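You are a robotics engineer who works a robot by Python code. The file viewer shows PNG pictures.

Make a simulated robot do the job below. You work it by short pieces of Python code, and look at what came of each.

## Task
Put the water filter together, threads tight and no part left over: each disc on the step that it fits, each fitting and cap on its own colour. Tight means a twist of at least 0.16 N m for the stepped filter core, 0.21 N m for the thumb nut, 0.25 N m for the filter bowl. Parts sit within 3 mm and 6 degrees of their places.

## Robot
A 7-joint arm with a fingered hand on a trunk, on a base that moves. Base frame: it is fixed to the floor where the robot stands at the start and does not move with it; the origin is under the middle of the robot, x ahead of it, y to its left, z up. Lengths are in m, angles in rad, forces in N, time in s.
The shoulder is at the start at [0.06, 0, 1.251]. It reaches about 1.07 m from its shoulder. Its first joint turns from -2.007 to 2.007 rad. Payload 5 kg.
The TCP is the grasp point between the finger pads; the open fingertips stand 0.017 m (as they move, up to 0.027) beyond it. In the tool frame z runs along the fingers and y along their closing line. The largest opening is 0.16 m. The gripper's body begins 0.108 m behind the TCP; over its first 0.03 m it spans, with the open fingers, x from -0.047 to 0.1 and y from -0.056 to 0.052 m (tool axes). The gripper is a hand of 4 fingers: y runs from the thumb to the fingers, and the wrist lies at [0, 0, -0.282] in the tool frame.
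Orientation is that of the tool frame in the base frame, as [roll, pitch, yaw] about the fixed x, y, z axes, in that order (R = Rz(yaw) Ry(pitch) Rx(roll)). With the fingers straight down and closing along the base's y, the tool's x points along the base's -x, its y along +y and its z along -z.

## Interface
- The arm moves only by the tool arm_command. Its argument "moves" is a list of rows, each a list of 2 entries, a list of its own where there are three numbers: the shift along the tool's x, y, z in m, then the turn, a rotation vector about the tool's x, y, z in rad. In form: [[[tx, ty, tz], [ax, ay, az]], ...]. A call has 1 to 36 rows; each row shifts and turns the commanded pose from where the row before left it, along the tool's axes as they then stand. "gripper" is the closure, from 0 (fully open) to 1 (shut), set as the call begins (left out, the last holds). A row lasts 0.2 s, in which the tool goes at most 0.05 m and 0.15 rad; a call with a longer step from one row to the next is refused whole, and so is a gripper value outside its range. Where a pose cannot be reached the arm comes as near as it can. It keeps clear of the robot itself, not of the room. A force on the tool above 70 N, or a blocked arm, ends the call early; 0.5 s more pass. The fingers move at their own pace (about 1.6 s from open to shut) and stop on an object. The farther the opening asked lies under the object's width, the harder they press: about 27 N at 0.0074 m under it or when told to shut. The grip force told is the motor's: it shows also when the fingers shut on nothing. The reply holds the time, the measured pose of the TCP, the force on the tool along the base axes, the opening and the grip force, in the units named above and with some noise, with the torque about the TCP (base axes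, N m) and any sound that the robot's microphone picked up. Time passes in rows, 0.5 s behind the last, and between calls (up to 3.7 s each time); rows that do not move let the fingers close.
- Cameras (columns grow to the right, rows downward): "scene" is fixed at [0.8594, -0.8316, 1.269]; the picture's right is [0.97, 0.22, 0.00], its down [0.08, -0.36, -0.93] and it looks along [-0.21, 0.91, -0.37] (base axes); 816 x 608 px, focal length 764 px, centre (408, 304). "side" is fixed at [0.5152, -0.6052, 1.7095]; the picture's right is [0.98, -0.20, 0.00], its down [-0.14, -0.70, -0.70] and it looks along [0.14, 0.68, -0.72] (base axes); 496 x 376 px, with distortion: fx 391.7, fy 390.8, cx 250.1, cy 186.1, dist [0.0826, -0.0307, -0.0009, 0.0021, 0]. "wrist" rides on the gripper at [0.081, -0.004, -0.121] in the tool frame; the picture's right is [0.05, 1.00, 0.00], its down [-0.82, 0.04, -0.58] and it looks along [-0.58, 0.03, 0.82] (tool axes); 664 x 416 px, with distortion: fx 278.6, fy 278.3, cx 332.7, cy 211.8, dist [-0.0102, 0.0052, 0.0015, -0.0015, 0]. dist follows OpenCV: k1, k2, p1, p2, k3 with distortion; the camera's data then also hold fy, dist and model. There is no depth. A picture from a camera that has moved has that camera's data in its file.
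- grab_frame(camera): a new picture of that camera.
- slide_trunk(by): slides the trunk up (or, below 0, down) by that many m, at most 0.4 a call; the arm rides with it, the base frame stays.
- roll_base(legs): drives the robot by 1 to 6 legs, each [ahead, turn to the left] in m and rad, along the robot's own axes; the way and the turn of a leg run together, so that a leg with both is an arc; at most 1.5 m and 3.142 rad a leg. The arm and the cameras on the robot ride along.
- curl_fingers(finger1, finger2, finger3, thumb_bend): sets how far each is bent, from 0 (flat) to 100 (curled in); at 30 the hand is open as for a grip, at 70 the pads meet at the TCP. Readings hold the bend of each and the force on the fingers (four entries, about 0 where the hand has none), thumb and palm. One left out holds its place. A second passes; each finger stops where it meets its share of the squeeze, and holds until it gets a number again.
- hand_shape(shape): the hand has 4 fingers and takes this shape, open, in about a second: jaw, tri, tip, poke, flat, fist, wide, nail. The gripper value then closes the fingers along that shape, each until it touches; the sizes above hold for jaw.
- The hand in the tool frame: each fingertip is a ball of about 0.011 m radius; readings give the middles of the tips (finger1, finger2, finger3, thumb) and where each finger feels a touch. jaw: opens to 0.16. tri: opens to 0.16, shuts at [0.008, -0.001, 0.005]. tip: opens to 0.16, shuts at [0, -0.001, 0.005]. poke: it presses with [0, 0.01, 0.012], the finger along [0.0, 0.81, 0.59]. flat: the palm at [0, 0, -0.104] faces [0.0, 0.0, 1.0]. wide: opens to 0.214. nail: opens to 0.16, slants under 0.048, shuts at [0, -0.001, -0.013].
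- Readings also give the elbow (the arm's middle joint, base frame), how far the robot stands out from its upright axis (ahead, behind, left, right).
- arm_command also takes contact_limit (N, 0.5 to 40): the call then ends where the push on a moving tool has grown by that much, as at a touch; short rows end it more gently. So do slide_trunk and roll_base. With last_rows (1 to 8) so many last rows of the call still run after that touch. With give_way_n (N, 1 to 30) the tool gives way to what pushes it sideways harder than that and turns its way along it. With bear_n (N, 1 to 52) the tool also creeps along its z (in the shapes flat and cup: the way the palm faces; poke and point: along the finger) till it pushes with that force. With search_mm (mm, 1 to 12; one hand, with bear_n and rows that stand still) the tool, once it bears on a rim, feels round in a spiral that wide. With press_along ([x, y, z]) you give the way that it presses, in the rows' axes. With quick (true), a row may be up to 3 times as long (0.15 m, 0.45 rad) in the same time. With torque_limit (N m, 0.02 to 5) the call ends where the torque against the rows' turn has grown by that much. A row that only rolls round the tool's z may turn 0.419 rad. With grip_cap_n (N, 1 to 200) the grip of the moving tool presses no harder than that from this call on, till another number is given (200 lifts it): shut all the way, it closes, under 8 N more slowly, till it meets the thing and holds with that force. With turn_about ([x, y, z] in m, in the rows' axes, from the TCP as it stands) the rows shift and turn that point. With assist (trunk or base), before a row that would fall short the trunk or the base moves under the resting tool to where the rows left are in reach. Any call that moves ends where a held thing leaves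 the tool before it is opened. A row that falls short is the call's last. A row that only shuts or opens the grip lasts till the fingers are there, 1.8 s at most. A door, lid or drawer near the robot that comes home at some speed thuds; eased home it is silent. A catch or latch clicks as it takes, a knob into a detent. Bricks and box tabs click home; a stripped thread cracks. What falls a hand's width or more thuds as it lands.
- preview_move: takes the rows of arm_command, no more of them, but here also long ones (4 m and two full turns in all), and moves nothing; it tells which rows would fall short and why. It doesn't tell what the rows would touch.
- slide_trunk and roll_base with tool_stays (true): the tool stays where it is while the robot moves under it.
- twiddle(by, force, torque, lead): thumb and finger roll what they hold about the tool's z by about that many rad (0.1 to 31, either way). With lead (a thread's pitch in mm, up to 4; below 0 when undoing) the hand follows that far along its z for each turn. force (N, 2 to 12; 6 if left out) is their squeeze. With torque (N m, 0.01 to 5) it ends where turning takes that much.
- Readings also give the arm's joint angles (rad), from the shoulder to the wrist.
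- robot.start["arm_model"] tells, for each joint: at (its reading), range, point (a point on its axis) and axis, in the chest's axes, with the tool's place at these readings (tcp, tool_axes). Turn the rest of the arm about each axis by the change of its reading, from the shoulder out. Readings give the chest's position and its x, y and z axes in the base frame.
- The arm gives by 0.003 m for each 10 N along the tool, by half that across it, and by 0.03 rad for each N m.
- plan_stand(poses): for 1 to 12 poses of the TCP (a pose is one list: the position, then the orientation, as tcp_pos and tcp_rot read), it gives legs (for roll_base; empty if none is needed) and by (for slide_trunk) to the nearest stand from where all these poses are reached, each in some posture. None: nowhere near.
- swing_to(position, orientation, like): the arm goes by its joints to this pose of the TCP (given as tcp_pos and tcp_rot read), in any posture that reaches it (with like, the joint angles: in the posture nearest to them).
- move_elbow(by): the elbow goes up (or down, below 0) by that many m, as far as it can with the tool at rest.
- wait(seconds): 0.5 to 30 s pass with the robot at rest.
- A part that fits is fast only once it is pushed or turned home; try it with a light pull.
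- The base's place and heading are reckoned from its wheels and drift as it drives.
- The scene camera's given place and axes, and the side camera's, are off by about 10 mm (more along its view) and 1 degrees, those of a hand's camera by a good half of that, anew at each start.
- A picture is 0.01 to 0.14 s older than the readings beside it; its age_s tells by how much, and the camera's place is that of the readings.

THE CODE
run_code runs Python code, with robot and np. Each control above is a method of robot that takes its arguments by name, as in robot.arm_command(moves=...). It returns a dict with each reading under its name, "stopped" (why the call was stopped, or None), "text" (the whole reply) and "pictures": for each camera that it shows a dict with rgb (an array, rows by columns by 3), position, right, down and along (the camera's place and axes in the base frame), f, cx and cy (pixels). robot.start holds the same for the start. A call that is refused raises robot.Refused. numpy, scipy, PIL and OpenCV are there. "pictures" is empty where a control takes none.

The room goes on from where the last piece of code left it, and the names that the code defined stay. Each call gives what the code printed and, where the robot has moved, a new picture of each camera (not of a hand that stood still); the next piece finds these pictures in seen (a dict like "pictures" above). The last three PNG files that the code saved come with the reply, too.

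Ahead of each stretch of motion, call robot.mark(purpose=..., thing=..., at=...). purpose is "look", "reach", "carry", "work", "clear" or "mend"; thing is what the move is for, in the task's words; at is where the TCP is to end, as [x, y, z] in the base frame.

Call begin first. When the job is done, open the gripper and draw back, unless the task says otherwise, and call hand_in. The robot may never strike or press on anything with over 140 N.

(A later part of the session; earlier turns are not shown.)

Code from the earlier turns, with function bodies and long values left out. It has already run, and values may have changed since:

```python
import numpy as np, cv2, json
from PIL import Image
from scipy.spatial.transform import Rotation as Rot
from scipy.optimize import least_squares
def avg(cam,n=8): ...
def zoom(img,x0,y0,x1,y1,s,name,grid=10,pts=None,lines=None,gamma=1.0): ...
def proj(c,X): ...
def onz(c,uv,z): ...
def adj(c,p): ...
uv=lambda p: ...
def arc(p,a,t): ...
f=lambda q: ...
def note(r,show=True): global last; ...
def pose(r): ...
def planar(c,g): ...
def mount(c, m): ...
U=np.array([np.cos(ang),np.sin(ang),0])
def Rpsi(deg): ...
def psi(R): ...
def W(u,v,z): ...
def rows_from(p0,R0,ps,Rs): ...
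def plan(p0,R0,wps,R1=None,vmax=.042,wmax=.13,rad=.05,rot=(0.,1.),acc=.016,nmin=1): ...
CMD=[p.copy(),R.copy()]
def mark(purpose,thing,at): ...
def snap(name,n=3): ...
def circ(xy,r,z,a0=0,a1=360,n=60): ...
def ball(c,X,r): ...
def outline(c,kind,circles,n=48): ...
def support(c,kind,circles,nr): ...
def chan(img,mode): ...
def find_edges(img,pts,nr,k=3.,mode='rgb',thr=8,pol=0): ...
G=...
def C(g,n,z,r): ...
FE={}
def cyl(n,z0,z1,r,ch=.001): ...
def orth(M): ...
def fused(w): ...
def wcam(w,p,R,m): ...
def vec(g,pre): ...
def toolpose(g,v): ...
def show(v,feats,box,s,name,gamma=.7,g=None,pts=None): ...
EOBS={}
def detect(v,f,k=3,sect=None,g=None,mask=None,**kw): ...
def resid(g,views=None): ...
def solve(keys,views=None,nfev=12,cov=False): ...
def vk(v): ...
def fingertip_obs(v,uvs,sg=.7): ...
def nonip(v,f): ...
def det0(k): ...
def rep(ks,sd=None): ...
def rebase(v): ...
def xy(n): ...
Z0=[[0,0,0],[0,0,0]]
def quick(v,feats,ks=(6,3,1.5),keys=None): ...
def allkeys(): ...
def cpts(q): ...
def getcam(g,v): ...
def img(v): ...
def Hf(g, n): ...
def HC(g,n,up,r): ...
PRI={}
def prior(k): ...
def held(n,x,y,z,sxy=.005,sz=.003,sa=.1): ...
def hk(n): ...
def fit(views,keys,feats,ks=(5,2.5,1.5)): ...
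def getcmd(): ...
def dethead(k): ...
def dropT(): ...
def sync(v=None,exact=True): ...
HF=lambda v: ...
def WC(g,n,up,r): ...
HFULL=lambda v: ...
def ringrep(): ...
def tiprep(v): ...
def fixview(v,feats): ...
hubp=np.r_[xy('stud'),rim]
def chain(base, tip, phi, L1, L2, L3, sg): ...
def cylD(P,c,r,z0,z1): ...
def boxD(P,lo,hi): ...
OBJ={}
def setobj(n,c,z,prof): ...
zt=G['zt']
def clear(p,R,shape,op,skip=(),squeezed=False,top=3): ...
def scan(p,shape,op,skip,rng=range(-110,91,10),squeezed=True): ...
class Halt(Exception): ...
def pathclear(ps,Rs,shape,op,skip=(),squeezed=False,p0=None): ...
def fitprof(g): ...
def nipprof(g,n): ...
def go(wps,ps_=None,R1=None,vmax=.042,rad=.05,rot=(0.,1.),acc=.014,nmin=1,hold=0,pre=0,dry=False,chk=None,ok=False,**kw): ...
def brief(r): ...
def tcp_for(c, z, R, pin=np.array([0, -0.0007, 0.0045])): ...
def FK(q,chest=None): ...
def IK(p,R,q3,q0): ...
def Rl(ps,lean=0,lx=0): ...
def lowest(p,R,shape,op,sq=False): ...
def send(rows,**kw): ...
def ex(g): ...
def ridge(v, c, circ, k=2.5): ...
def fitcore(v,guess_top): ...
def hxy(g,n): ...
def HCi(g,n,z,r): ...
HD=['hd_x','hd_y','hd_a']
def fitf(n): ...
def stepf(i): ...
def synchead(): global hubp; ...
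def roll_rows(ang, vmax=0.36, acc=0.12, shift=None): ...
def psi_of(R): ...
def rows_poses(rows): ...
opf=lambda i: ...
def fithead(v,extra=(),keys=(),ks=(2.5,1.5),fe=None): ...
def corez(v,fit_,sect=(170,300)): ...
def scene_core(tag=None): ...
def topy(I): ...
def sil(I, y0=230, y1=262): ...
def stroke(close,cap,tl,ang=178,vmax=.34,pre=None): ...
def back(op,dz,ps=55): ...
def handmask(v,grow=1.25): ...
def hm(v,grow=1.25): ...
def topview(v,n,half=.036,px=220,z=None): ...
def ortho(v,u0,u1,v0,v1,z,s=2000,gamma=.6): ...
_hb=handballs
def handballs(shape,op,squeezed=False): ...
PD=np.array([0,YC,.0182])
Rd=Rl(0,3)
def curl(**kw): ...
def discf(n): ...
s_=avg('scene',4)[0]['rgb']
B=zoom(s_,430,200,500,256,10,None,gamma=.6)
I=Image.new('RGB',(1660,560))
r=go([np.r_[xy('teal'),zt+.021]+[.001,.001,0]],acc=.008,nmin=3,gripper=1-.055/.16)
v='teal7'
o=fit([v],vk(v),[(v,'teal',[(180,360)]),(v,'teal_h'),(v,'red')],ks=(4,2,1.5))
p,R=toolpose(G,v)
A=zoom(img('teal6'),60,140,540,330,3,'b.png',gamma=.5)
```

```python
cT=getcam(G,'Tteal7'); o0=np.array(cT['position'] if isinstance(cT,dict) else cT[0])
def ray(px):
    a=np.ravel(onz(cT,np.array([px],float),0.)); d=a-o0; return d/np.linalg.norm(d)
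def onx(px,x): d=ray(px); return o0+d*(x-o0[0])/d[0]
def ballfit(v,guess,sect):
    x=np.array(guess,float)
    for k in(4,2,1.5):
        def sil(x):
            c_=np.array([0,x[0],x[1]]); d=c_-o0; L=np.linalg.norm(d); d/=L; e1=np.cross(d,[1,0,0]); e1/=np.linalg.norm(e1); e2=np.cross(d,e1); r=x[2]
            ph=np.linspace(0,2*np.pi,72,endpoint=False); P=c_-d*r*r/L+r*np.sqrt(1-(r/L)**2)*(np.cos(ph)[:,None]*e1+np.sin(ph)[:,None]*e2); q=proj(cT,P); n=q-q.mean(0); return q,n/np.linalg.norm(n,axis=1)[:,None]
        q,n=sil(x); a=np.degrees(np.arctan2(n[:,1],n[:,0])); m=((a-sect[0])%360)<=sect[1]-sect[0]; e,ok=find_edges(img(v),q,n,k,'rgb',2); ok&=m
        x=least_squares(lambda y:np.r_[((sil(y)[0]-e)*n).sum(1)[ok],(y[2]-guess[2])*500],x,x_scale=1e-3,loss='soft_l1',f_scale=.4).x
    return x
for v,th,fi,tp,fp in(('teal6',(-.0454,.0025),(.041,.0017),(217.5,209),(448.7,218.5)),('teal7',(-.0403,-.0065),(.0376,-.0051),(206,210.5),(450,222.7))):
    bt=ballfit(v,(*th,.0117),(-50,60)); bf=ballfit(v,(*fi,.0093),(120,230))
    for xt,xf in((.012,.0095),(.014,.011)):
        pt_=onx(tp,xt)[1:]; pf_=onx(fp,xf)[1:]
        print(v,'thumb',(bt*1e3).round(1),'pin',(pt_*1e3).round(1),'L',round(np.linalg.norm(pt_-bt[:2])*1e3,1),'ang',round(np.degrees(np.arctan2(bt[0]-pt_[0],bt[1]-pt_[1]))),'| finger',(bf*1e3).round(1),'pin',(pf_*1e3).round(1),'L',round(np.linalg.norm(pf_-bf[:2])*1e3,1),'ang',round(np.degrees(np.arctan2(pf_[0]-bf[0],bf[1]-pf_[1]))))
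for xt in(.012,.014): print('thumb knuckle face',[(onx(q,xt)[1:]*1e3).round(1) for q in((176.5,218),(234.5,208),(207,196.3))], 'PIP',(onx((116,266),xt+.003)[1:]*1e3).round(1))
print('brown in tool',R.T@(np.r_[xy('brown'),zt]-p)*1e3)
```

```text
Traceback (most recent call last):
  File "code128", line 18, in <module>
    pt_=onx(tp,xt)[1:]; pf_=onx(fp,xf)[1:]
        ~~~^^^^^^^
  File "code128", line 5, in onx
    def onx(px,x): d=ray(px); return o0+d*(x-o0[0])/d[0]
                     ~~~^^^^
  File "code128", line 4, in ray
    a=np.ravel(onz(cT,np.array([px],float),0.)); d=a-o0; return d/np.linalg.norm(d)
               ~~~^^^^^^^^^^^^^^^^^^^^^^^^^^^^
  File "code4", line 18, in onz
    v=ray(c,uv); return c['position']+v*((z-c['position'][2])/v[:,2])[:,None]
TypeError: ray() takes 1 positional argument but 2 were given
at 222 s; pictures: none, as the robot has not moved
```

```python
print({k:(v if k!='rgb' else 0) for k,v in cT.items()})
def ray(c,uv):
    uv=np.atleast_2d(np.array(uv,float)); K=np.array([[c['f'],0,c['cx']],[0,c.get('fy',c['f']),c['cy']],[0,0,1]]); D=np.array(c.get('dist',[0,0,0,0,0]),float)
    n=cv2.undistortPointsIter(uv.reshape(-1,1,2),K,D,None,None,(3,50,1e-10)).reshape(-1,2)
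    v=n[:,:1]*np.array(c['right'])+n[:,1:]*np.array(c['down'])+np.array(c['along']); return v/np.linalg.norm(v,axis=1)[:,None]
for cc in(cT,getcam(G,'S_d0'),getcam(G,'D_d0')):
    q=np.array([[100.,50],[400,300]]); print(proj(cc,cc['position']+ray(cc,q)*.3)-q)
def onx(px,x): d=ray(cT,px)[0]; return o0+d*(x-o0[0])/d[0]
for v,th,fi,tp,fp in(('teal6',(-.0454,.0025),(.041,.0017),(217.5,209),(448.7,218.5)),('teal7',(-.0403,-.0065),(.0376,-.0051),(206,210.5),(450,222.7))):
    bt=ballfit(v,(*th,.0117),(-50,60)); bf=ballfit(v,(*fi,.0093),(120,230))
    for xt,xf in((.012,.0095),(.014,.011)):
        pt_=onx(tp,xt)[1:]; pf_=onx(fp,xf)[1:]
        print(v,'thumb',(bt*1e3).round(1),'pin',(pt_*1e3).round(1),'L',round(np.linalg.norm(pt_-bt[:2])*1e3,1),'ang',round(np.degrees(np.arctan2(bt[0]-pt_[0],bt[1]-pt_[1]))),'| finger',(bf*1e3).round(1),'pin',(pf_*1e3).round(1),'L',round(np.linalg.norm(pf_-bf[:2])*1e3,1),'ang',round(np.degrees(np.arctan2(pf_[0]-bf[0],bf[1]-pf_[1]))))
for xt in(.012,.014): print('thumb knuckle face',[(onx(q,xt)[1:]*1e3).round(1) for q in((176.5,218),(234.5,208),(207,196.3))], 'PIP',(onx((116,266),xt+.003)[1:]*1e3).round(1))
print('brown in tool',R.T@(np.r_[xy('brown'),zt]-p)*1e3)
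```

```text
{'position': array([ 0.0908, -0.0041, -0.1282]), 'right': array([ 0.0558,  0.9984, -0.0015]), 'down': array([-0.8154,  0.0447, -0.5772]), 'along': array([-0.5762,  0.0334,  0.8166]), 'f': 278.6, 'cx': 332.7, 'cy': 211.8, 'fy': 278.3, 'dist': array([-0.0102,  0.0052,  0.0015, -0.0015,  0.    ]), 'model': 'radial', 'age_s': 0.052, 'rgb': 0, 'tcp': (array([0.6321, 0.589 , 0.8673]), array([[-0.9073, -0.4182,  0.0438],
       [-0.4179,  0.9083,  0.0173],
       [-0.047 , -0.0026, -0.9989]])), 'cmd': (array([0.6319, 0.5901, 0.8675]), array([[-0.9072, -0.418 ,  0.0472],
       [-0.4174,  0.9085,  0.0215],
       [-0.0519, -0.0002, -0.9987]])), 'read': {'stopped': None, 'text': "clock: 221.7\ntcp_pos: [0.6321, 0.589, 0.8673]\ntcp_rot: [-3.139, 0.047, -2.71]\ncontact_force: [0.2, 0.1, 0.1]\nmoment: [0.0, 0.02, -0.02]\nopening: 0.0555\ngrasp_force: 0.0\nshape: nail\nbend: [1.0, 59.0, 3.0, 44.0]\nfinger forces: [0.0, 0.1, 0.0, 0.0, 0.1, 0.1]\nfingertips: [[0.0305, 0.1249, -0.0148], [0.0002, 0.0376, -0.0051], [-0.0304, 0.1223, -0.0116], [-0.0007, -0.0403, -0.0065]]\njoint angles: [-0.243, 1.473, 1.094, 1.056, -1.688, 1.415, -0.813]\nelbow: [0.5835, 0.2096, 1.2739]\njoints allow a turn about the tool's z of: [3.84, -2.094]\ntrunk travel left (down, up): [-0.864, 0.126]\nrobot x, y, heading: [0.2276, -0.0581, 0.367]\nstands out: [0.66, 0.302, 0.602, 0.345]\nchest position: [0.2292, -0.0589, 1.2544]\nchest axes: [[0.9346, 0.3557, 0.0], [-0.3557, 0.9346, -0.0002], [0.0, 0.0002, 1.0]]", 'clock': 221.7, 'tcp_pos': [0.6321, 0.589, 0.8673], 'tcp_rot': [-3.139, 0.047, -2.71], 'contact_force': [0.2, 0.1, 0.1], 'moment': [0.0, 0.02, -0.02], 'opening': 0.0555, 'grasp_force': 0.0, 'shape': 'nail', 'bend': [1.0, 59.0, 3.0, 44.0], 'finger forces': [0.0, 0.1, 0.0, 0.0, 0.1, 0.1], 'fingertips':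 [[0.0305, 0.1249, -0.0148], [0.0002, 0.0376, -0.0051], [-0.0304, 0.1223, -0.0116], [-0.0007, -0.0403, -0.0065]], 'joint angles': [-0.243, 1.473, 1.094, 1.056, -1.688, 1.415, -0.813], 'elbow': [0.5835, 0.2096, 1.2739], "joints allow a turn about the tool's z of": [3.84, -2.094], 'trunk travel left (down, up)': [-0.864, 0.126], 'robot x, y, heading': [0.2276, -0.0581, 0.367], 'stands out': [0.66, 0.302, 0.602, 0.345], 'chest position': [0.2292, -0.0589, 1.2544], 'chest axes': [[0.9346, 0.3557, 0.0], [-0.3557, 0.9346, -0.0002], [0.0, 0.0002, 1.0]]}, 'fz': (array([0.6315, 0.5891, 0.8667]), array([[-0.9068, -0.4192,  0.0448],
       [-0.4188,  0.9079,  0.0172],
       [-0.0479, -0.0032, -0.9988]]))}
[[-0.5 -0.5]
 [-0.5 -0.5]]
[[-0.5 -0.5]
 [-0.5 -0.5]]
[[-0.5 -0.5]
 [-0.5 -0.5]]
teal6 thumb [-46.5   1.9  13.2] pin [-54.7 -18.4] L 22.0 ang 22 | finger [41.3  1.3 10.7] pin [ 60.1 -14.3] L 24.4 ang 50
teal6 thumb [-46.5   1.9  13.2] pin [-53.4 -21.2] L 24.2 ang 17 | finger [41.3  1.3 10.7] pin [ 58.9 -16.4] L 25.0 ang 45
teal7 thumb [-40.3  -5.9  12.3] pin [-59.6 -20.1] L 23.9 ang 54 | finger [33.9 -5.   7.4] pin [ 59.5 -17.9] L 28.6 ang 63
teal7 thumb [-40.3  -5.9  12.3] pin [-58.2 -22.8] L 24.6 ang 46 | finger [33.9 -5.   7.4] pin [ 58.3 -19.9] L 28.6 ang 59
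thumb knuckle face [array([-70.3, -26.8]), array([-47.1, -17. ]), array([-63.6,  -7.8])] PIP [-75.7 -59.5]
thumb knuckle face [array([-68.6, -29.4]), array([-46. , -19.8]), array([-62.1, -10.8])] PIP [-73.8 -61.3]
brown in tool [ -10.2542 -100.8917   21.0592]
at 222 s; pictures: none, as the robot has not moved
```

```python
def ray(c,uv):
    uv=np.atleast_2d(np.array(uv,float))+.5; K=np.array([[c['f'],0,c['cx']],[0,c.get('fy',c['f']),c['cy']],[0,0,1]]); D=np.array(c.get('dist') if c.get('dist') is not None else [0,0,0,0,0],float)
    n=cv2.undistortPointsIter(uv.reshape(-1,1,2),K,D,None,None,(3,50,1e-10)).reshape(-1,2)
    v=n[:,:1]*np.array(c['right'])+n[:,1:]*np.array(c['down'])+np.array(c['along']); return v/np.linalg.norm(v,axis=1)[:,None]
r=go([CMD[0]+Rd[:,0]*[.0005,.0005,0]-[0,0,.0165]],vmax=.003,acc=.003,contact_limit=3)
def discview(v,n,others=()):
    snap(v); o=fit([v],vk(v),[(v,n,[(200,340)]),(v,n+'_h')]+[(v,m_,None,dict(mask=hm(v,1.05))) for m_ in others],ks=(4,2,1.5))
    p,R=toolpose(G,v); print(o[:2],'tool-CMD',((p-CMD[0])*1e3).round(1),'disc in tool',(R.T@(np.r_[xy(n),zt]-p)*1e3).round(1)); return p,R
p,R=discview('teal8','teal',['red'])
zoom(img('teal8'),220,140,440,270,6,'a.png',gamma=.5)
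```

```text
t 223.6 stop: stopped in row 6: the force on the tool changed by as much as was asked; the commanded pos | tcp [0.6307 0.5898 0.8521] uv [0.8195 0.2721] psi 0.1 tilt [0.0469 0.0177] | d_cmd [-0.8 -0.1  1.1]
   F [0.7, -2.0, 0.6] M [0.01, 0.01, 0.02] open 0.055 grip 0.0 ff [0.0, 0.1, 0.1, 0.0, 0.7, 0.0] j7 -0.806
   tips [[0.0305, 0.1249, -0.0148], [0.0, 0.0379, -0.0057], [-0.0305, 0.1249, -0.015], [-0.0001, -0.0402, -0.0081]] {'touch': [None, None, None, [0.0075, -0.0357, 0.0059]]}
(np.float64(12.00456341999201), 92) tool-CMD [-0.3 -0.2 -0.4] disc in tool [ 0.  -0.7  5.3]
at 224 s; pictures: scene, wrist, side, a.png
```

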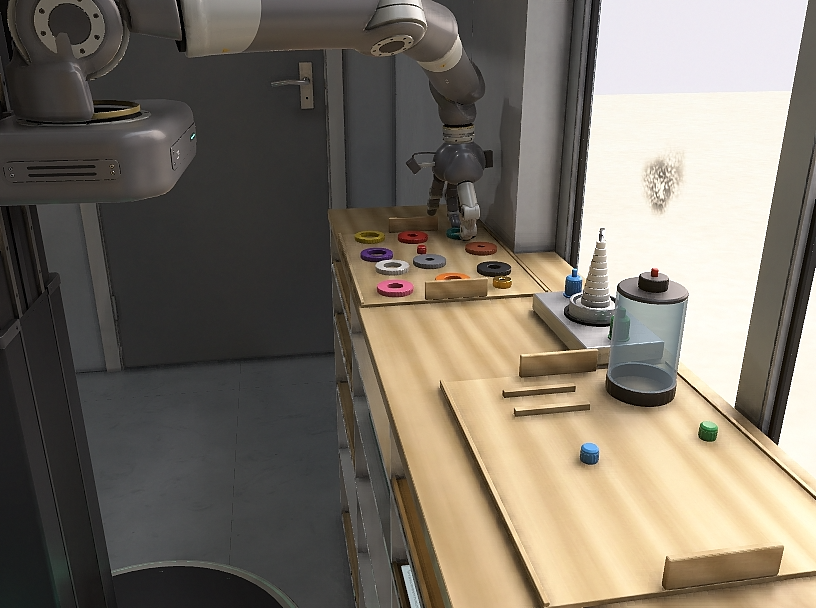

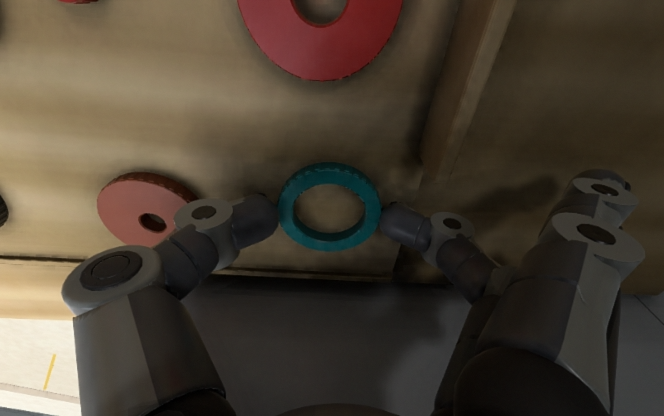

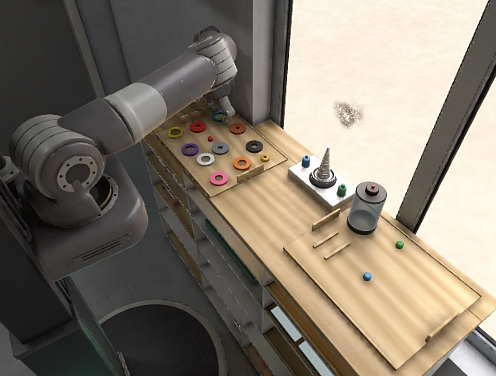

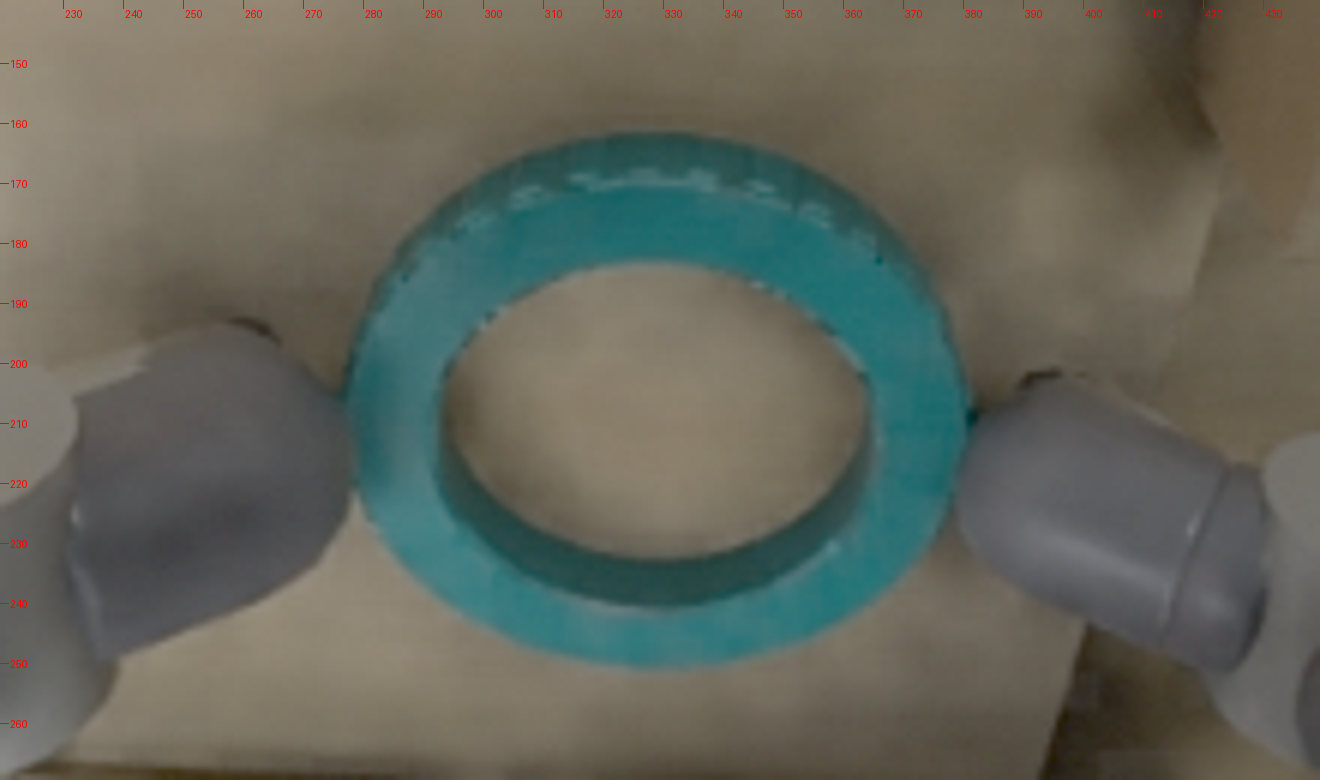

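```python
CMD[:]=getcmd()
r=send([[[0,0,.001],[0,0,0]]]*2+[Z0,Z0],gripper=1-.044/.16,grip_cap_n=8)
p,R=discview('teal9','teal',['red'])
zoom(img('teal9'),220,140,440,270,6,'a.png',gamma=.5)
```

```text
t 224.9 stop:  | tcp [0.6306 0.5903 0.8519] uv [0.8196 0.2726] psi 0.1 tilt [0.0469 0.0177] | d_cmd [-1.2  0.6  1.8]
   F [0.3, -0.4, 3.3] M [0.02, 0.01, -0.02] open 0.0473 grip 5.3 ff [0.0, 4.4, 0.1, 0.0, 3.3, 0.0] j7 -0.806
   tips [[0.0294, 0.1137, -0.005], [0.0003, 0.033, -0.0114], [-0.0294, 0.1119, -0.0055], [0.0002, -0.0372, -0.0112]] {'mean force': [0.19, 0.13, 3.94], 'touch': [None, [0.0023, 0.0271, -0.0027], None, [-0.0006, -0.0284, -0.0038]]}
(np.float64(12.52806185548754), 90) tool-CMD [-1.3  0.2  1.4] disc in tool [ 0.2 -0.9  5.1]
at 225 s; pictures: scene, wrist, side, a.png
```

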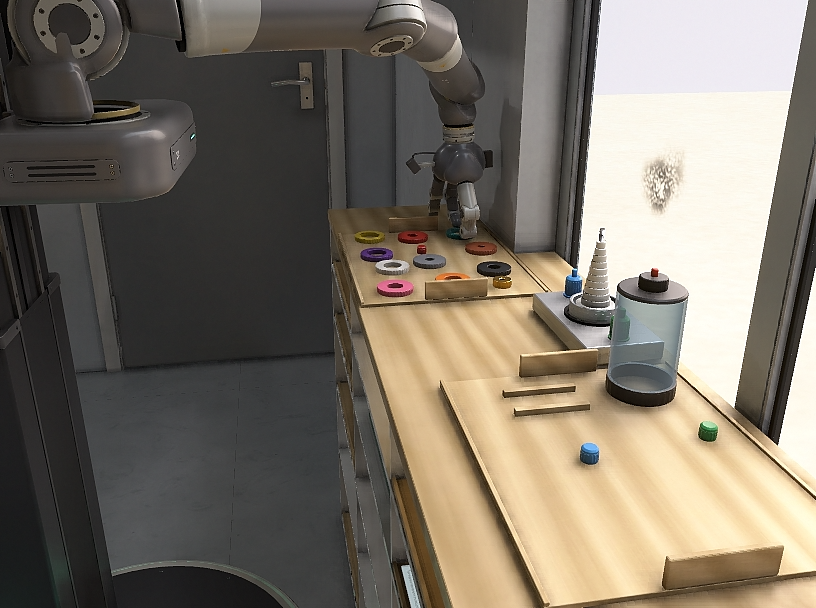

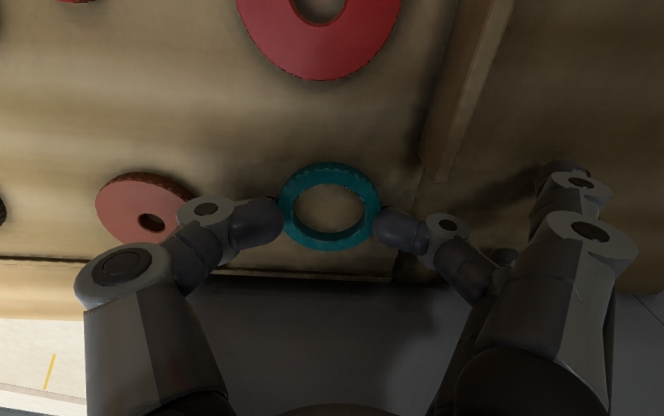

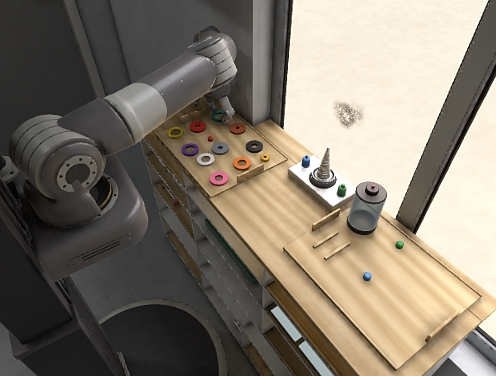

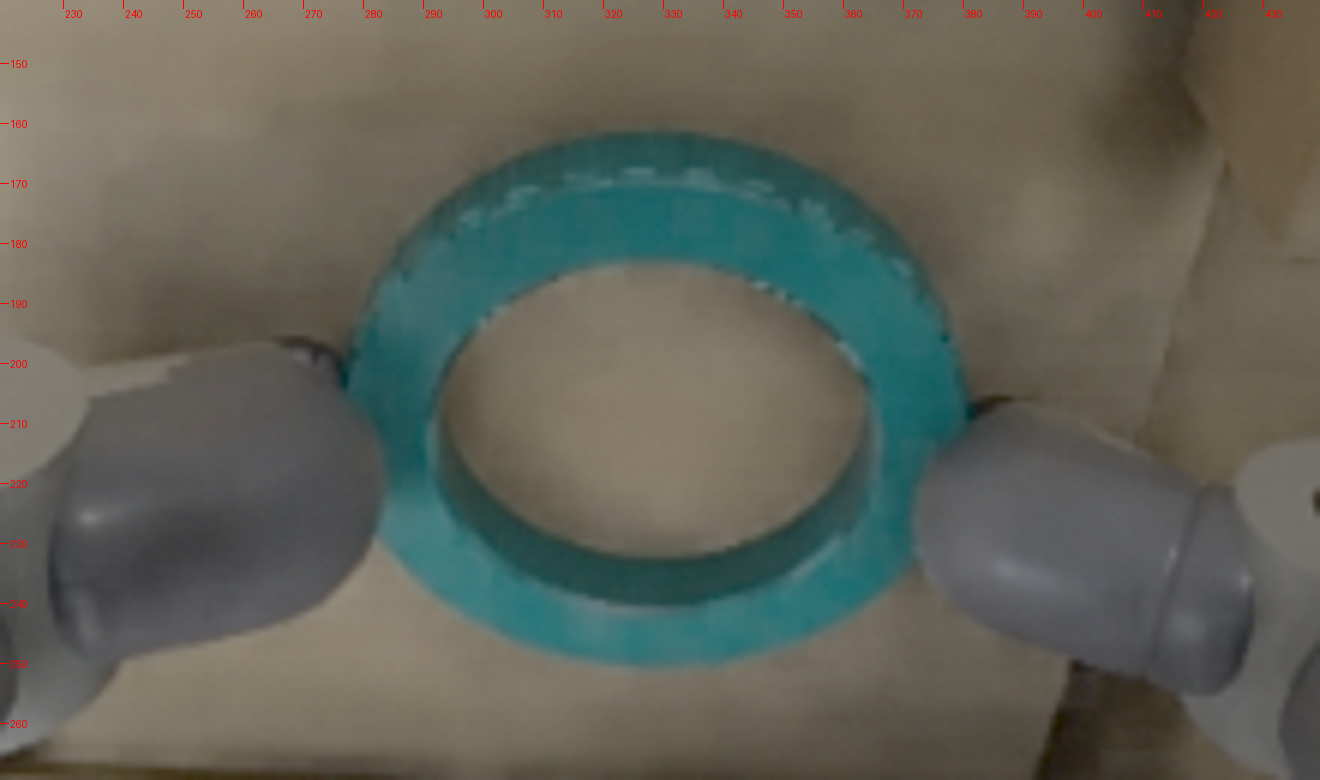

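```python
r=send([Z0,Z0],gripper=1-.034/.16,grip_cap_n=9)
try: r=go([CMD[0]+[0,0,.013]],vmax=.005,acc=.0025)
except Halt as e: print('halt',e)
snap('teal10')
A=zoom(img('teal10'),220,140,440,270,5,None,gamma=.5); s_=avg('scene',4)[0]['rgb']; B=zoom(s_,430,200,500,256,10,None,gamma=.6)
I=Image.new('RGB',(1800,650)); I.paste(A,(0,0)); I.paste(B,(1100,0)); I.save('a.png')
```

```text
t 225.5 stop:  | tcp [0.6307 0.5903 0.8516] uv [0.8197 0.2726] psi 0.1 tilt [0.046  0.0195] | d_cmd [-1.1  0.6  1.5]
   F [-0.2, -0.5, 3.0] M [0.07, 0.01, 0.03] open 0.0469 grip 5.4 ff [0.0, 5.7, 0.0, 0.1, 5.1, 0.0] j7 -0.805
   tips [[0.03, 0.1093, -0.0035], [0.0003, 0.033, -0.0114], [-0.0301, 0.1096, -0.0031], [0.0004, -0.036, -0.0129]] {'mean force': [-0.3, 0.05, 3.72], 'touch': [None, [0.001, 0.0284, -0.003], None, [-0.0049, -0.0285, -0.0011]]}
t 226.8 stop:  | tcp [0.6325 0.589  0.8618] uv [0.8208 0.2706] psi 0.1 tilt [0.0469 0.0177] | d_cmd [ 0.7 -0.7 -1.3]
   F [0.9, 0.5, -1.1] M [-0.01, 0.04, 0.02] open 0.0493 grip 8.9 ff [0.0, 6.8, 0.0, 0.0, 6.7, 0.0] j7 -0.808
   tips [[0.0302, 0.1031, -0.0005], [-0.0001, 0.0346, -0.0105], [-0.03, 0.0969, 0.0043], [0.0004, -0.036, -0.0129]] {'touch': [None, [0.0008, 0.0281, -0.0005], None, [-0.0024, -0.0278, -0.0011]]}
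at 227 s; pictures: scene, wrist, side, a.png
```

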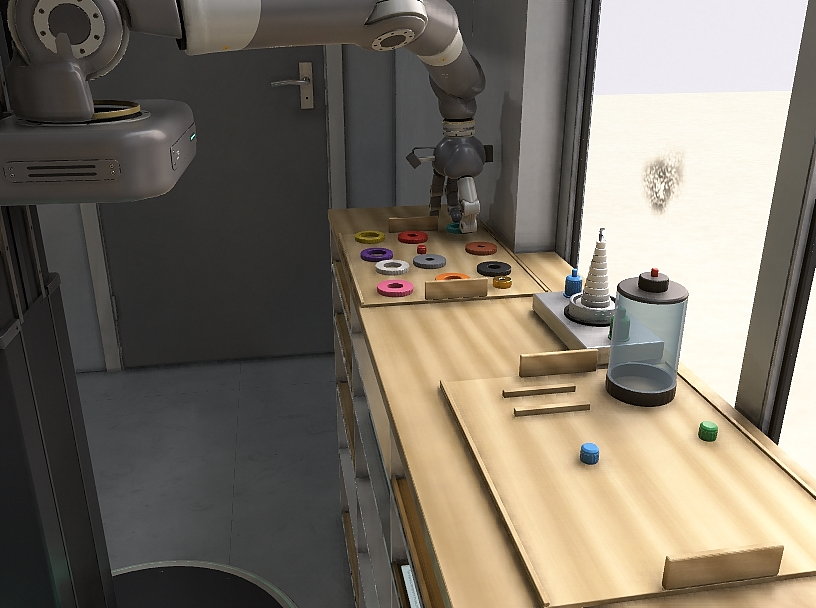

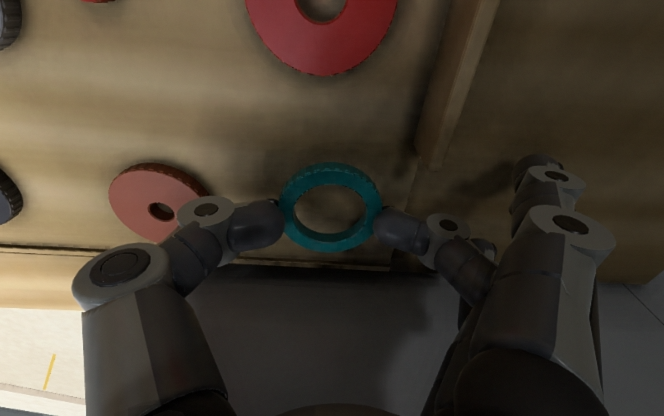

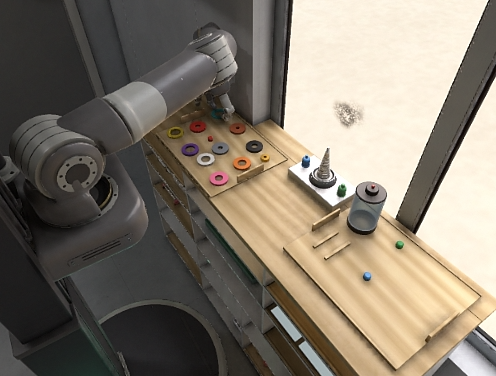

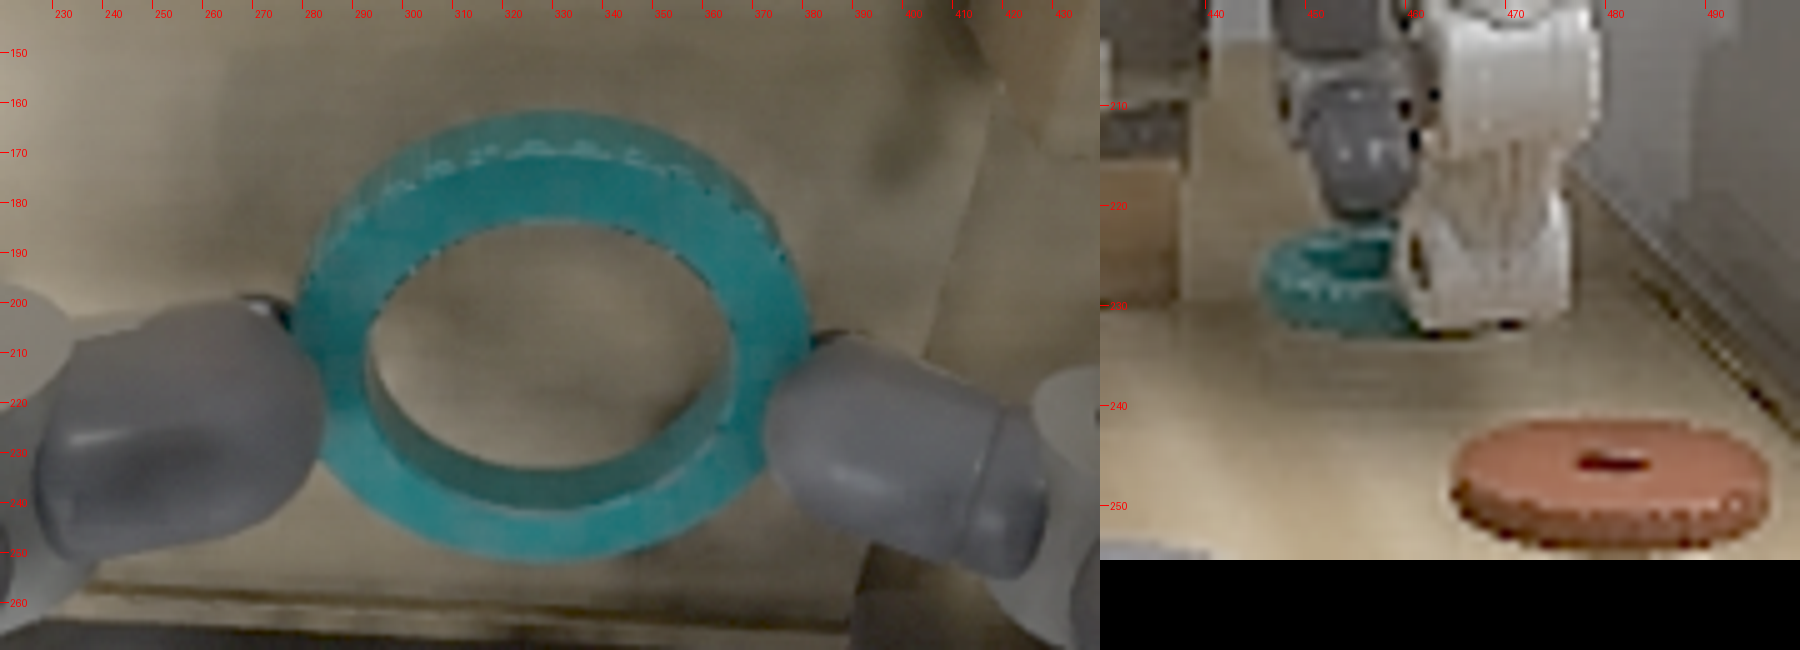

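```python
def fithelddisc(v,n,init=True):
    if init: held('hw',0,-.0005,.0055,sxy=.003,sz=.002,sa=.06); G['hw_b']=np.radians(LEAN); PRI['hw_b']=(G['hw_b'],.06)
    md=FE[n][2]
    FE['hw']=('hull',lambda g:[HC(g,'hw',0,g['disc_r']),HC(g,'hw',g['disc_h']-.0005,g['disc_r']),HC(g,'hw',g['disc_h'],g['disc_r']-.0005)],md)
    FE['hw_h']=('hole',lambda g:[HC(g,'hw',0,g[n+'_hr']),HC(g,'hw',g['disc_h'],g[n+'_hr'])],md)
    T='T'+v; o=fit([T],hk('hw'),[(T,'hw',[(195,345),(25,155)]),(T,'hw_h')],ks=(4,2,1.5) if init else (2.5,1.5))
    print('held',o[:2],{k[3:]:(round(G[k]*1e3,2),round(o[2][k]*1e3,2)) for k in o[2]})
    im=show(T,['hw','hw_h'],(260,140,400,270),5,None); dropT(); return im
LEAN=3
fithelddisc('teal10','teal').save('a.png')
print('expected b',Rot.from_matrix(Rd.T@Rl(0)).as_rotvec())
```

```text
held (np.float64(7.139217163535222), 88) {'x': (np.float64(-0.31), np.float64(0.3)), 'y': (np.float64(-0.46), np.float64(0.08)), 'z': (np.float64(5.29), np.float64(0.43)), 'a': (np.float64(34.88), np.float64(6.94)), 'b': (np.float64(28.85), np.float64(6.68))}
expected b [-0.      0.0524  0.    ]
at 227 s; pictures: a.png
```

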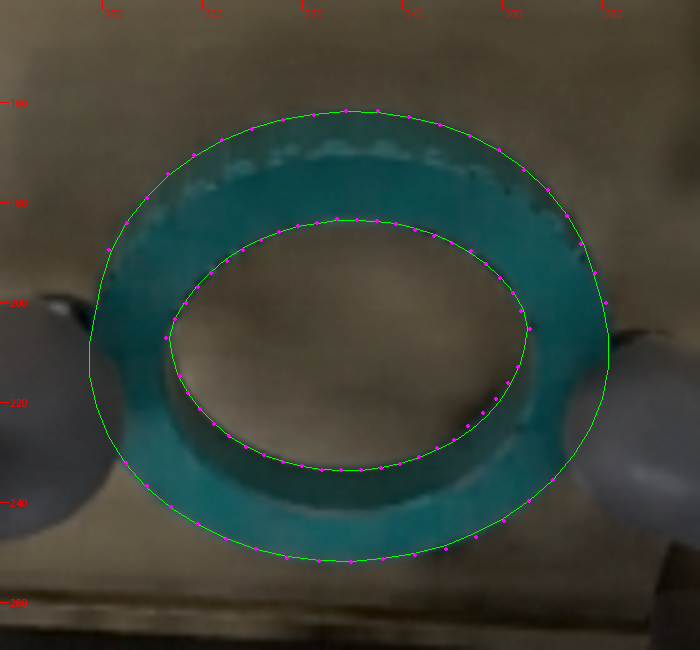

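```python
def handballs(shape,op,squeezed=False):
    if shape=='asym': raise ValueError
    if shape!='nail2': return _hb(shape,op,squeezed)
    B0,n0=_hb('tip',.05,squeezed); S=[(*b,n) for b,n in zip(B0,n0) if n not in('th','f2')]
    if squeezed:
        for x,nm in((.03,'f1'),(-.03,'f3')): S+= [(x,.095,.005,.011,nm),(x,.09,-.02,.012,nm),(x,.08,-.04,.012,nm)]
    s=np.clip((.068-op)/.02,0,1); yf=op/2+.0105; yt=-op/2-.0125; zf=.002-.0138*s; z_t=.003-.0168*s
    af=np.radians(47+25*s); at=np.radians(22+55*s)
    Df=np.array([yf+.026*np.sin(af),zf-.026*np.cos(af)]); Dt=np.array([yt-.024*np.sin(at),z_t-.024*np.cos(at)])
    def pip(A,B,l1,l2,sg):
        d=B-A; L=np.linalg.norm(d); a=(l1*l1-l2*l2+L*L)/(2*L); h=np.sqrt(max(l1*l1-a*a,0)); return A+d*a/L+sg*h*np.array([d[1],-d[0]])/L
    Rf=np.array([.027,-.107]); Rt=np.array([-.037,-.107])
    for ch,r,nm,xs in(([Rf,pip(Rf,Df,.062,.044,1),Df,np.array([yf,zf])],[.013,.0125,.011,.0098],'f2',(0,)),([Rt,pip(Rt,Dt,.062,.041,-1),Dt,np.array([yt,z_t])],[.016,.0155,.0125,.012],'th',(-.003,.003))):
        for i in range(3):
            for t in np.linspace(0,1,7):
                q=ch[i]*(1-t)+ch[i+1]*t
                for x in xs: S.append((x,q[0],q[1],r[i]*(1-t)+r[i+1]*t,nm))
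    return np.array([q[:4] for q in S]),[q[4] for q in S]
def seatz(k): return G['zh']+G['st_h0']+G['st_dh']*k
def placepose(k,ps):
    o_,Ro=Hf(G,'hw'); R=Rl(ps)@Ro.T; return np.r_[hubp[:2],seatz(k)]-R@o_,R
del OBJ['teal']
for ps in(0,30,35,40,45):
    s_,R_=placepose(0,ps); print(ps,clear(s_,R_,'nail2',.056,[],True,6))
seat,Rp=placepose(0,38)
wp=[np.r_[CMD[0][:2]-.008*U[:2],.935],W(.80,.12,1.0),W(.83,-.08,1.018),np.r_[seat[:2],1.018],seat+[0,0,.013]]
go(wp,R1=Rp,rot=(.3,.75),rad=.03,vmax=.036,acc=.008,dry=True,chk=('nail2',.05,[],True))
```

```text
0 [(-3.5, 'collar', 'th'), (-0.7, 'gfit', 'th'), (1.0, 'core', 'body'), (1.9, 'bfit', 'f2'), (9.5, 'plate', 'f1'), (17.7, 'bport', 'f1')]
30 [(-3.5, 'collar', 'th'), (1.0, 'core', 'body'), (6.4, 'bfit', 'f3'), (11.3, 'plate', 'f3'), (13.8, 'gfit', 'th'), (15.1, 'bport', 'f3')]
35 [(-3.5, 'collar', 'th'), (1.0, 'core', 'body'), (11.3, 'plate', 'f3'), (12.1, 'bfit', 'f3'), (18.2, 'gfit', 'th'), (18.8, 'bport', 'f3')]
40 [(-3.5, 'collar', 'th'), (1.0, 'core', 'body'), (11.3, 'plate', 'f3'), (18.4, 'bfit', 'f3'), (22.7, 'gfit', 'th'), (23.6, 'bport', 'f3')]
45 [(-3.5, 'collar', 'th'), (1.0, 'core', 'body'), (11.3, 'plate', 'f3'), (22.9, 'pane', 'th'), (24.6, 'bfit', 'f3'), (27.2, 'gfit', 'th')]
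23 rows; clearance [(8.8, 'core', 'th', 23), (12.3, 'collar', 'th', 23), (14.8, 'wall', 'box', 1), (16.6, 'bfit', 'f3', 23)]
every row is in reach
at 227 s; pictures: scene, wrist, side
```

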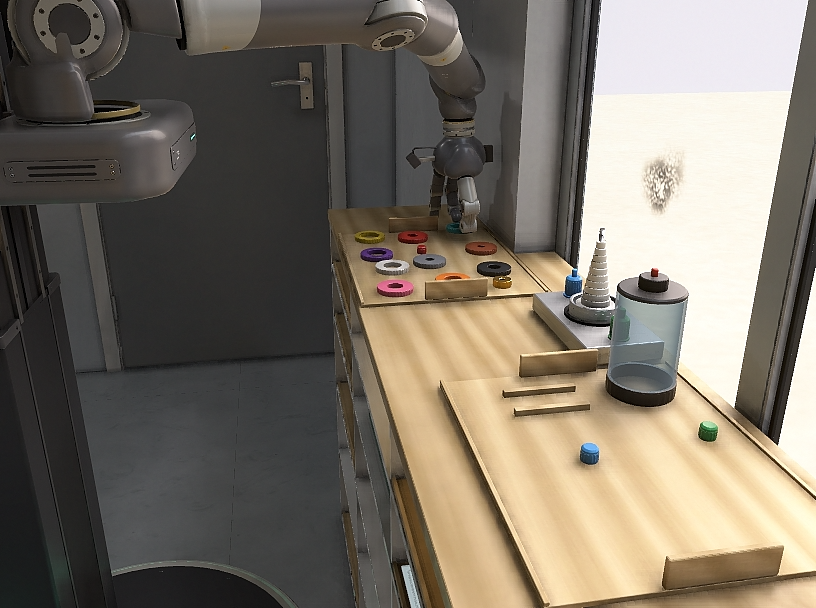

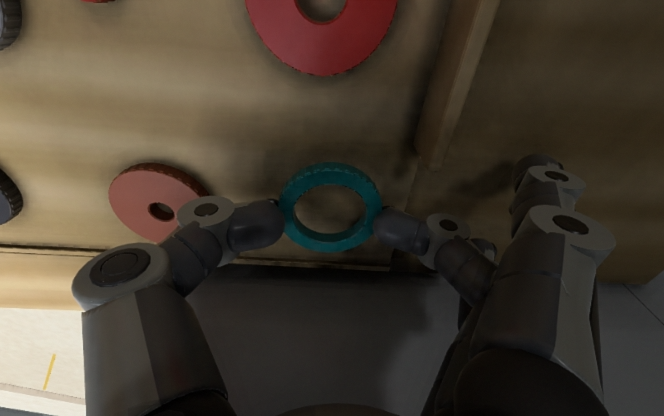

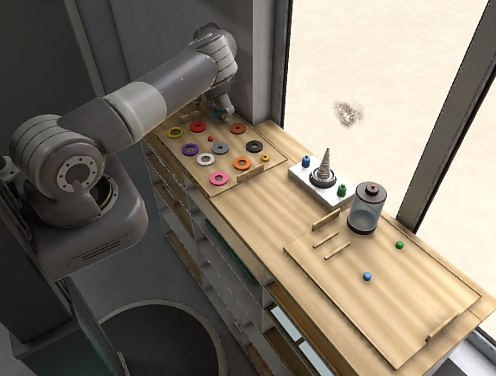

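```python
seat,Rp=placepose(0,38); ztop=G['zh']+G['st_top']
hovp=seat+[0,0,ztop+.009-seatz(0)]
mark('carry','teal disc',seat)
wp=[np.r_[CMD[0][:2]-.008*U[:2],.935],W(.80,.12,1.0),W(.83,-.08,1.022),hovp+[0,0,.008],hovp]
r=go(wp,R1=Rp,rot=(.3,.85),rad=.03,vmax=.038,acc=.008,chk=('nail2',.05,[],True))
snap('teal11'); im=fithelddisc('teal11','teal',False)
show('teal11',['rs','mg','mb','col_in','core_t','step9'],(200,20,460,290),4,'a.png')
```

```text
19 rows; clearance [(14.8, 'wall', 'box', 1), (19.0, 'h1', 'f2', 1), (20.1, 'brown', 'th', 1), (22.3, 'core', 'th', 17)]
every row is in reach
t 231.0 stop:  | tcp [0.8913 0.1821 1.0076] uv [ 0.8858 -0.2072] psi 38.1 tilt [-0.0224  0.0452] | d_cmd [-1.   0.4 -0.5]
   F [-0.2, 0.1, 0.4] M [-0.02, -0.03, 0.0] open 0.0466 grip 8.8 ff [0.0, 6.7, 0.0, 0.1, 6.4, 0.0] j7 -2.173
   tips [[0.0301, 0.1008, 0.0022], [-0.0002, 0.0329, -0.0111], [-0.0299, 0.0948, 0.0043], [0.0004, -0.036, -0.0129]] {'touch': [None, [0.001, 0.0281, -0.0009], None, [0.0, -0.0274, -0.0013]]}
held (np.float64(8.150209301287473), 88) {'x': (np.float64(-1.04), np.float64(0.3)), 'y': (np.float64(-0.45), np.float64(0.08)), 'z': (np.float64(6.07), np.float64(0.44)), 'a': (np.float64(40.77), np.float64(6.72)), 'b': (np.float64(22.65), np.float64(7.17))}
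at 231 s; pictures: scene, wrist, side, a.png
```

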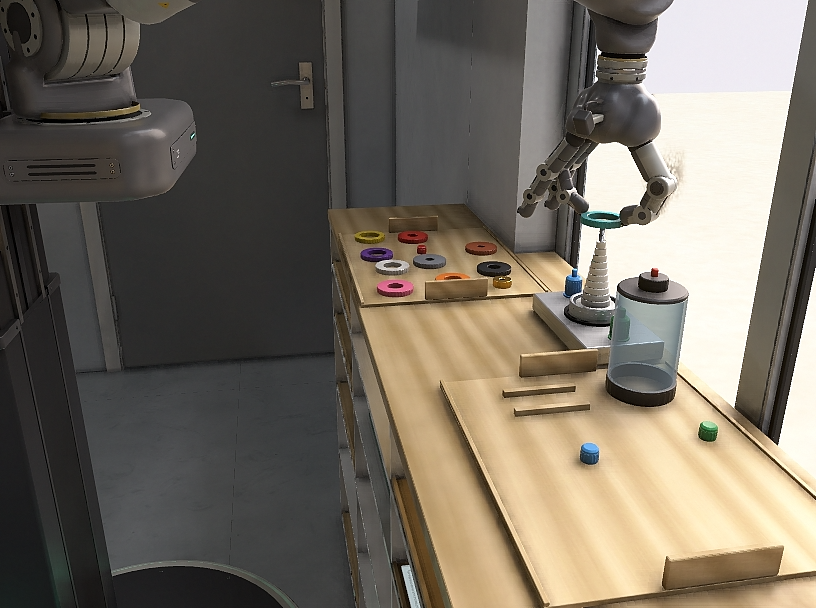

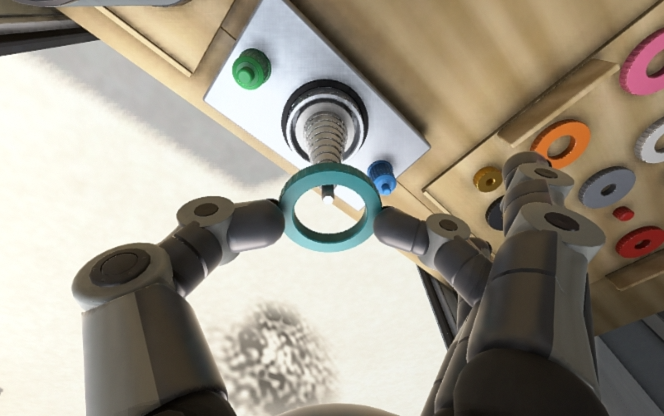

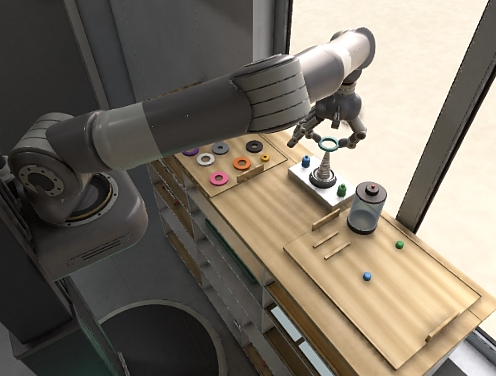

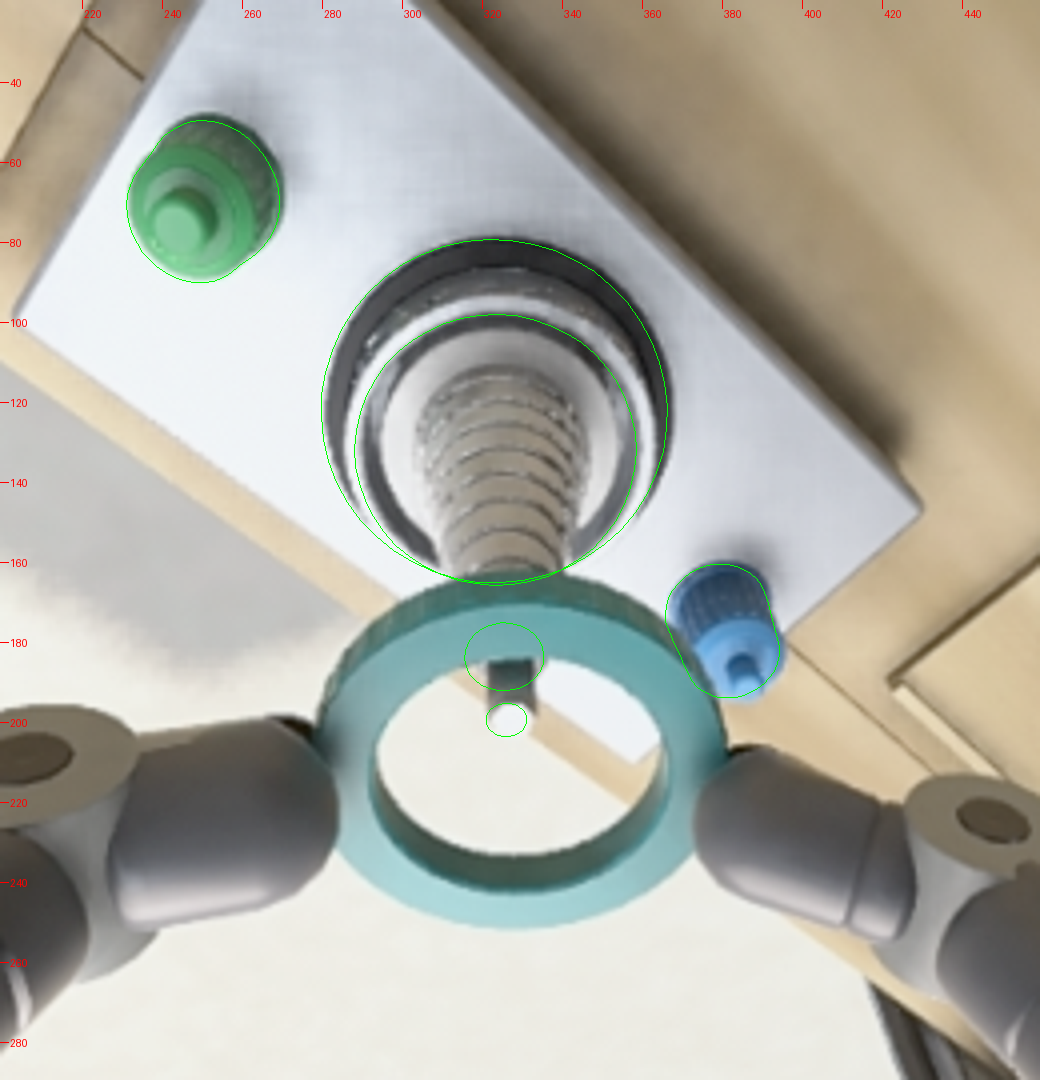

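```python
G['hw_z']=.0053; PRI['hw_z']=(.0053,.00025); fithelddisc('teal11','teal',False)
for k in HD: PRI[k]=(G[k],.0007 if k!='hd_a' else .01)
v='teal11'
o=fit([v],vk(v)+HD,[(v,'rs',[(150,390)]),(v,'mg'),(v,'mb',[(250,400)]),(v,'col_in',[(150,390)])],ks=(3,1.5)); print(o[:2],{k:round((G[k]-PRI[k][0])*1e3,2) for k in HD}); synchead()
p,R=toolpose(G,v); print('tool-CMD',(p-CMD[0])*1e3)
def offs(p,R):
    o_,Ro=Hf(G,'hw'); c=p+R@o_; print('   disc-hub xy',((c[:2]-hubp[:2])*1e3).round(2),'bottom above plate',round((c[2]-G['zh'])*1e3,1),'tilt',((R@Ro)[:2,2]*1e3).round(0)); return c
offs(p,R)
seat,Rp=placepose(0,38); CMD[0]=p.copy()
r=go([seat+[0,0,.10],seat+[0,0,.0125]],R1=Rp,rot=(0,.3),vmax=.026,acc=.008,rad=.01,chk=('nail2',.05,[],True))
snap('teal12'); v='teal12'
p,R=fithead(v,fe=[('rs',[(195,345)]),('mg',),('core_t',[(200,340)])]); fithelddisc(v,'teal',False) if 0 else None; offs(p,R)
show(v,['rs','mg','mb','col_in','core_t','step0','step1'],(200,60,460,400),3,'a.png')
```

```text
held (np.float64(8.88234752477442), 88) {'x': (np.float64(-0.61), np.float64(0.16)), 'y': (np.float64(-0.45), np.float64(0.08)), 'z': (np.float64(5.43), np.float64(0.22)), 'a': (np.float64(39.9), np.float64(6.79)), 'b': (np.float64(31.36), np.float64(5.21))}
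(np.float64(17.17599476723031), 139) {'hd_x': np.float64(-0.71), 'hd_y': np.float64(-0.13), 'hd_a': np.float64(-2.71)}
hub uv 0.8863909866971434 -0.20771127091602218 ang -0.0071447351657743085 core_z 0.0
tool-CMD [-1.0692  0.5109 -1.6744]
   disc-hub xy [-0.24  0.94] bottom above plate 133.0 tilt [ 0. -1.]
7 rows; clearance [(8.7, 'core', 'f2', 7), (11.8, 'collar', 'th', 7), (17.0, 'bfit', 'f3', 7), (24.5, 'plate', 'f3', 7)]
every row is in reach
t 232.8 stop:  | tcp [0.8946 0.1809 0.9046] uv [ 0.8883 -0.2097] psi 38.1 tilt [-0.0206  0.0443] | d_cmd [ 3.1 -0.4  0.9]
   F [-1.0, -0.2, 0.0] M [0.01, 0.01, -0.01] open 0.0466 grip 8.7 ff [0.0, 7.6, 0.1, 0.1, 7.3, 0.1] j7 -2.093
   tips [[0.03, 0.0952, 0.0029], [-0.0002, 0.0329, -0.0111], [-0.0299, 0.0948, 0.0043], [0.0004, -0.036, -0.0129]] {'touch': [None, [0.0009, 0.0284, -0.0007], None, [-0.0001, -0.0283, -0.0008]]}
teal12 (np.float64(15.696241828729184), 76) tool-CMD [ 0.79  0.24 -0.25] hub in tool [-0.21  0.36  0.02] {}
   disc-hub xy [0.8  0.22] bottom above plate 30.0 tilt [ 2. -4.]
at 233 s; pictures: scene, wrist, side, a.png
```

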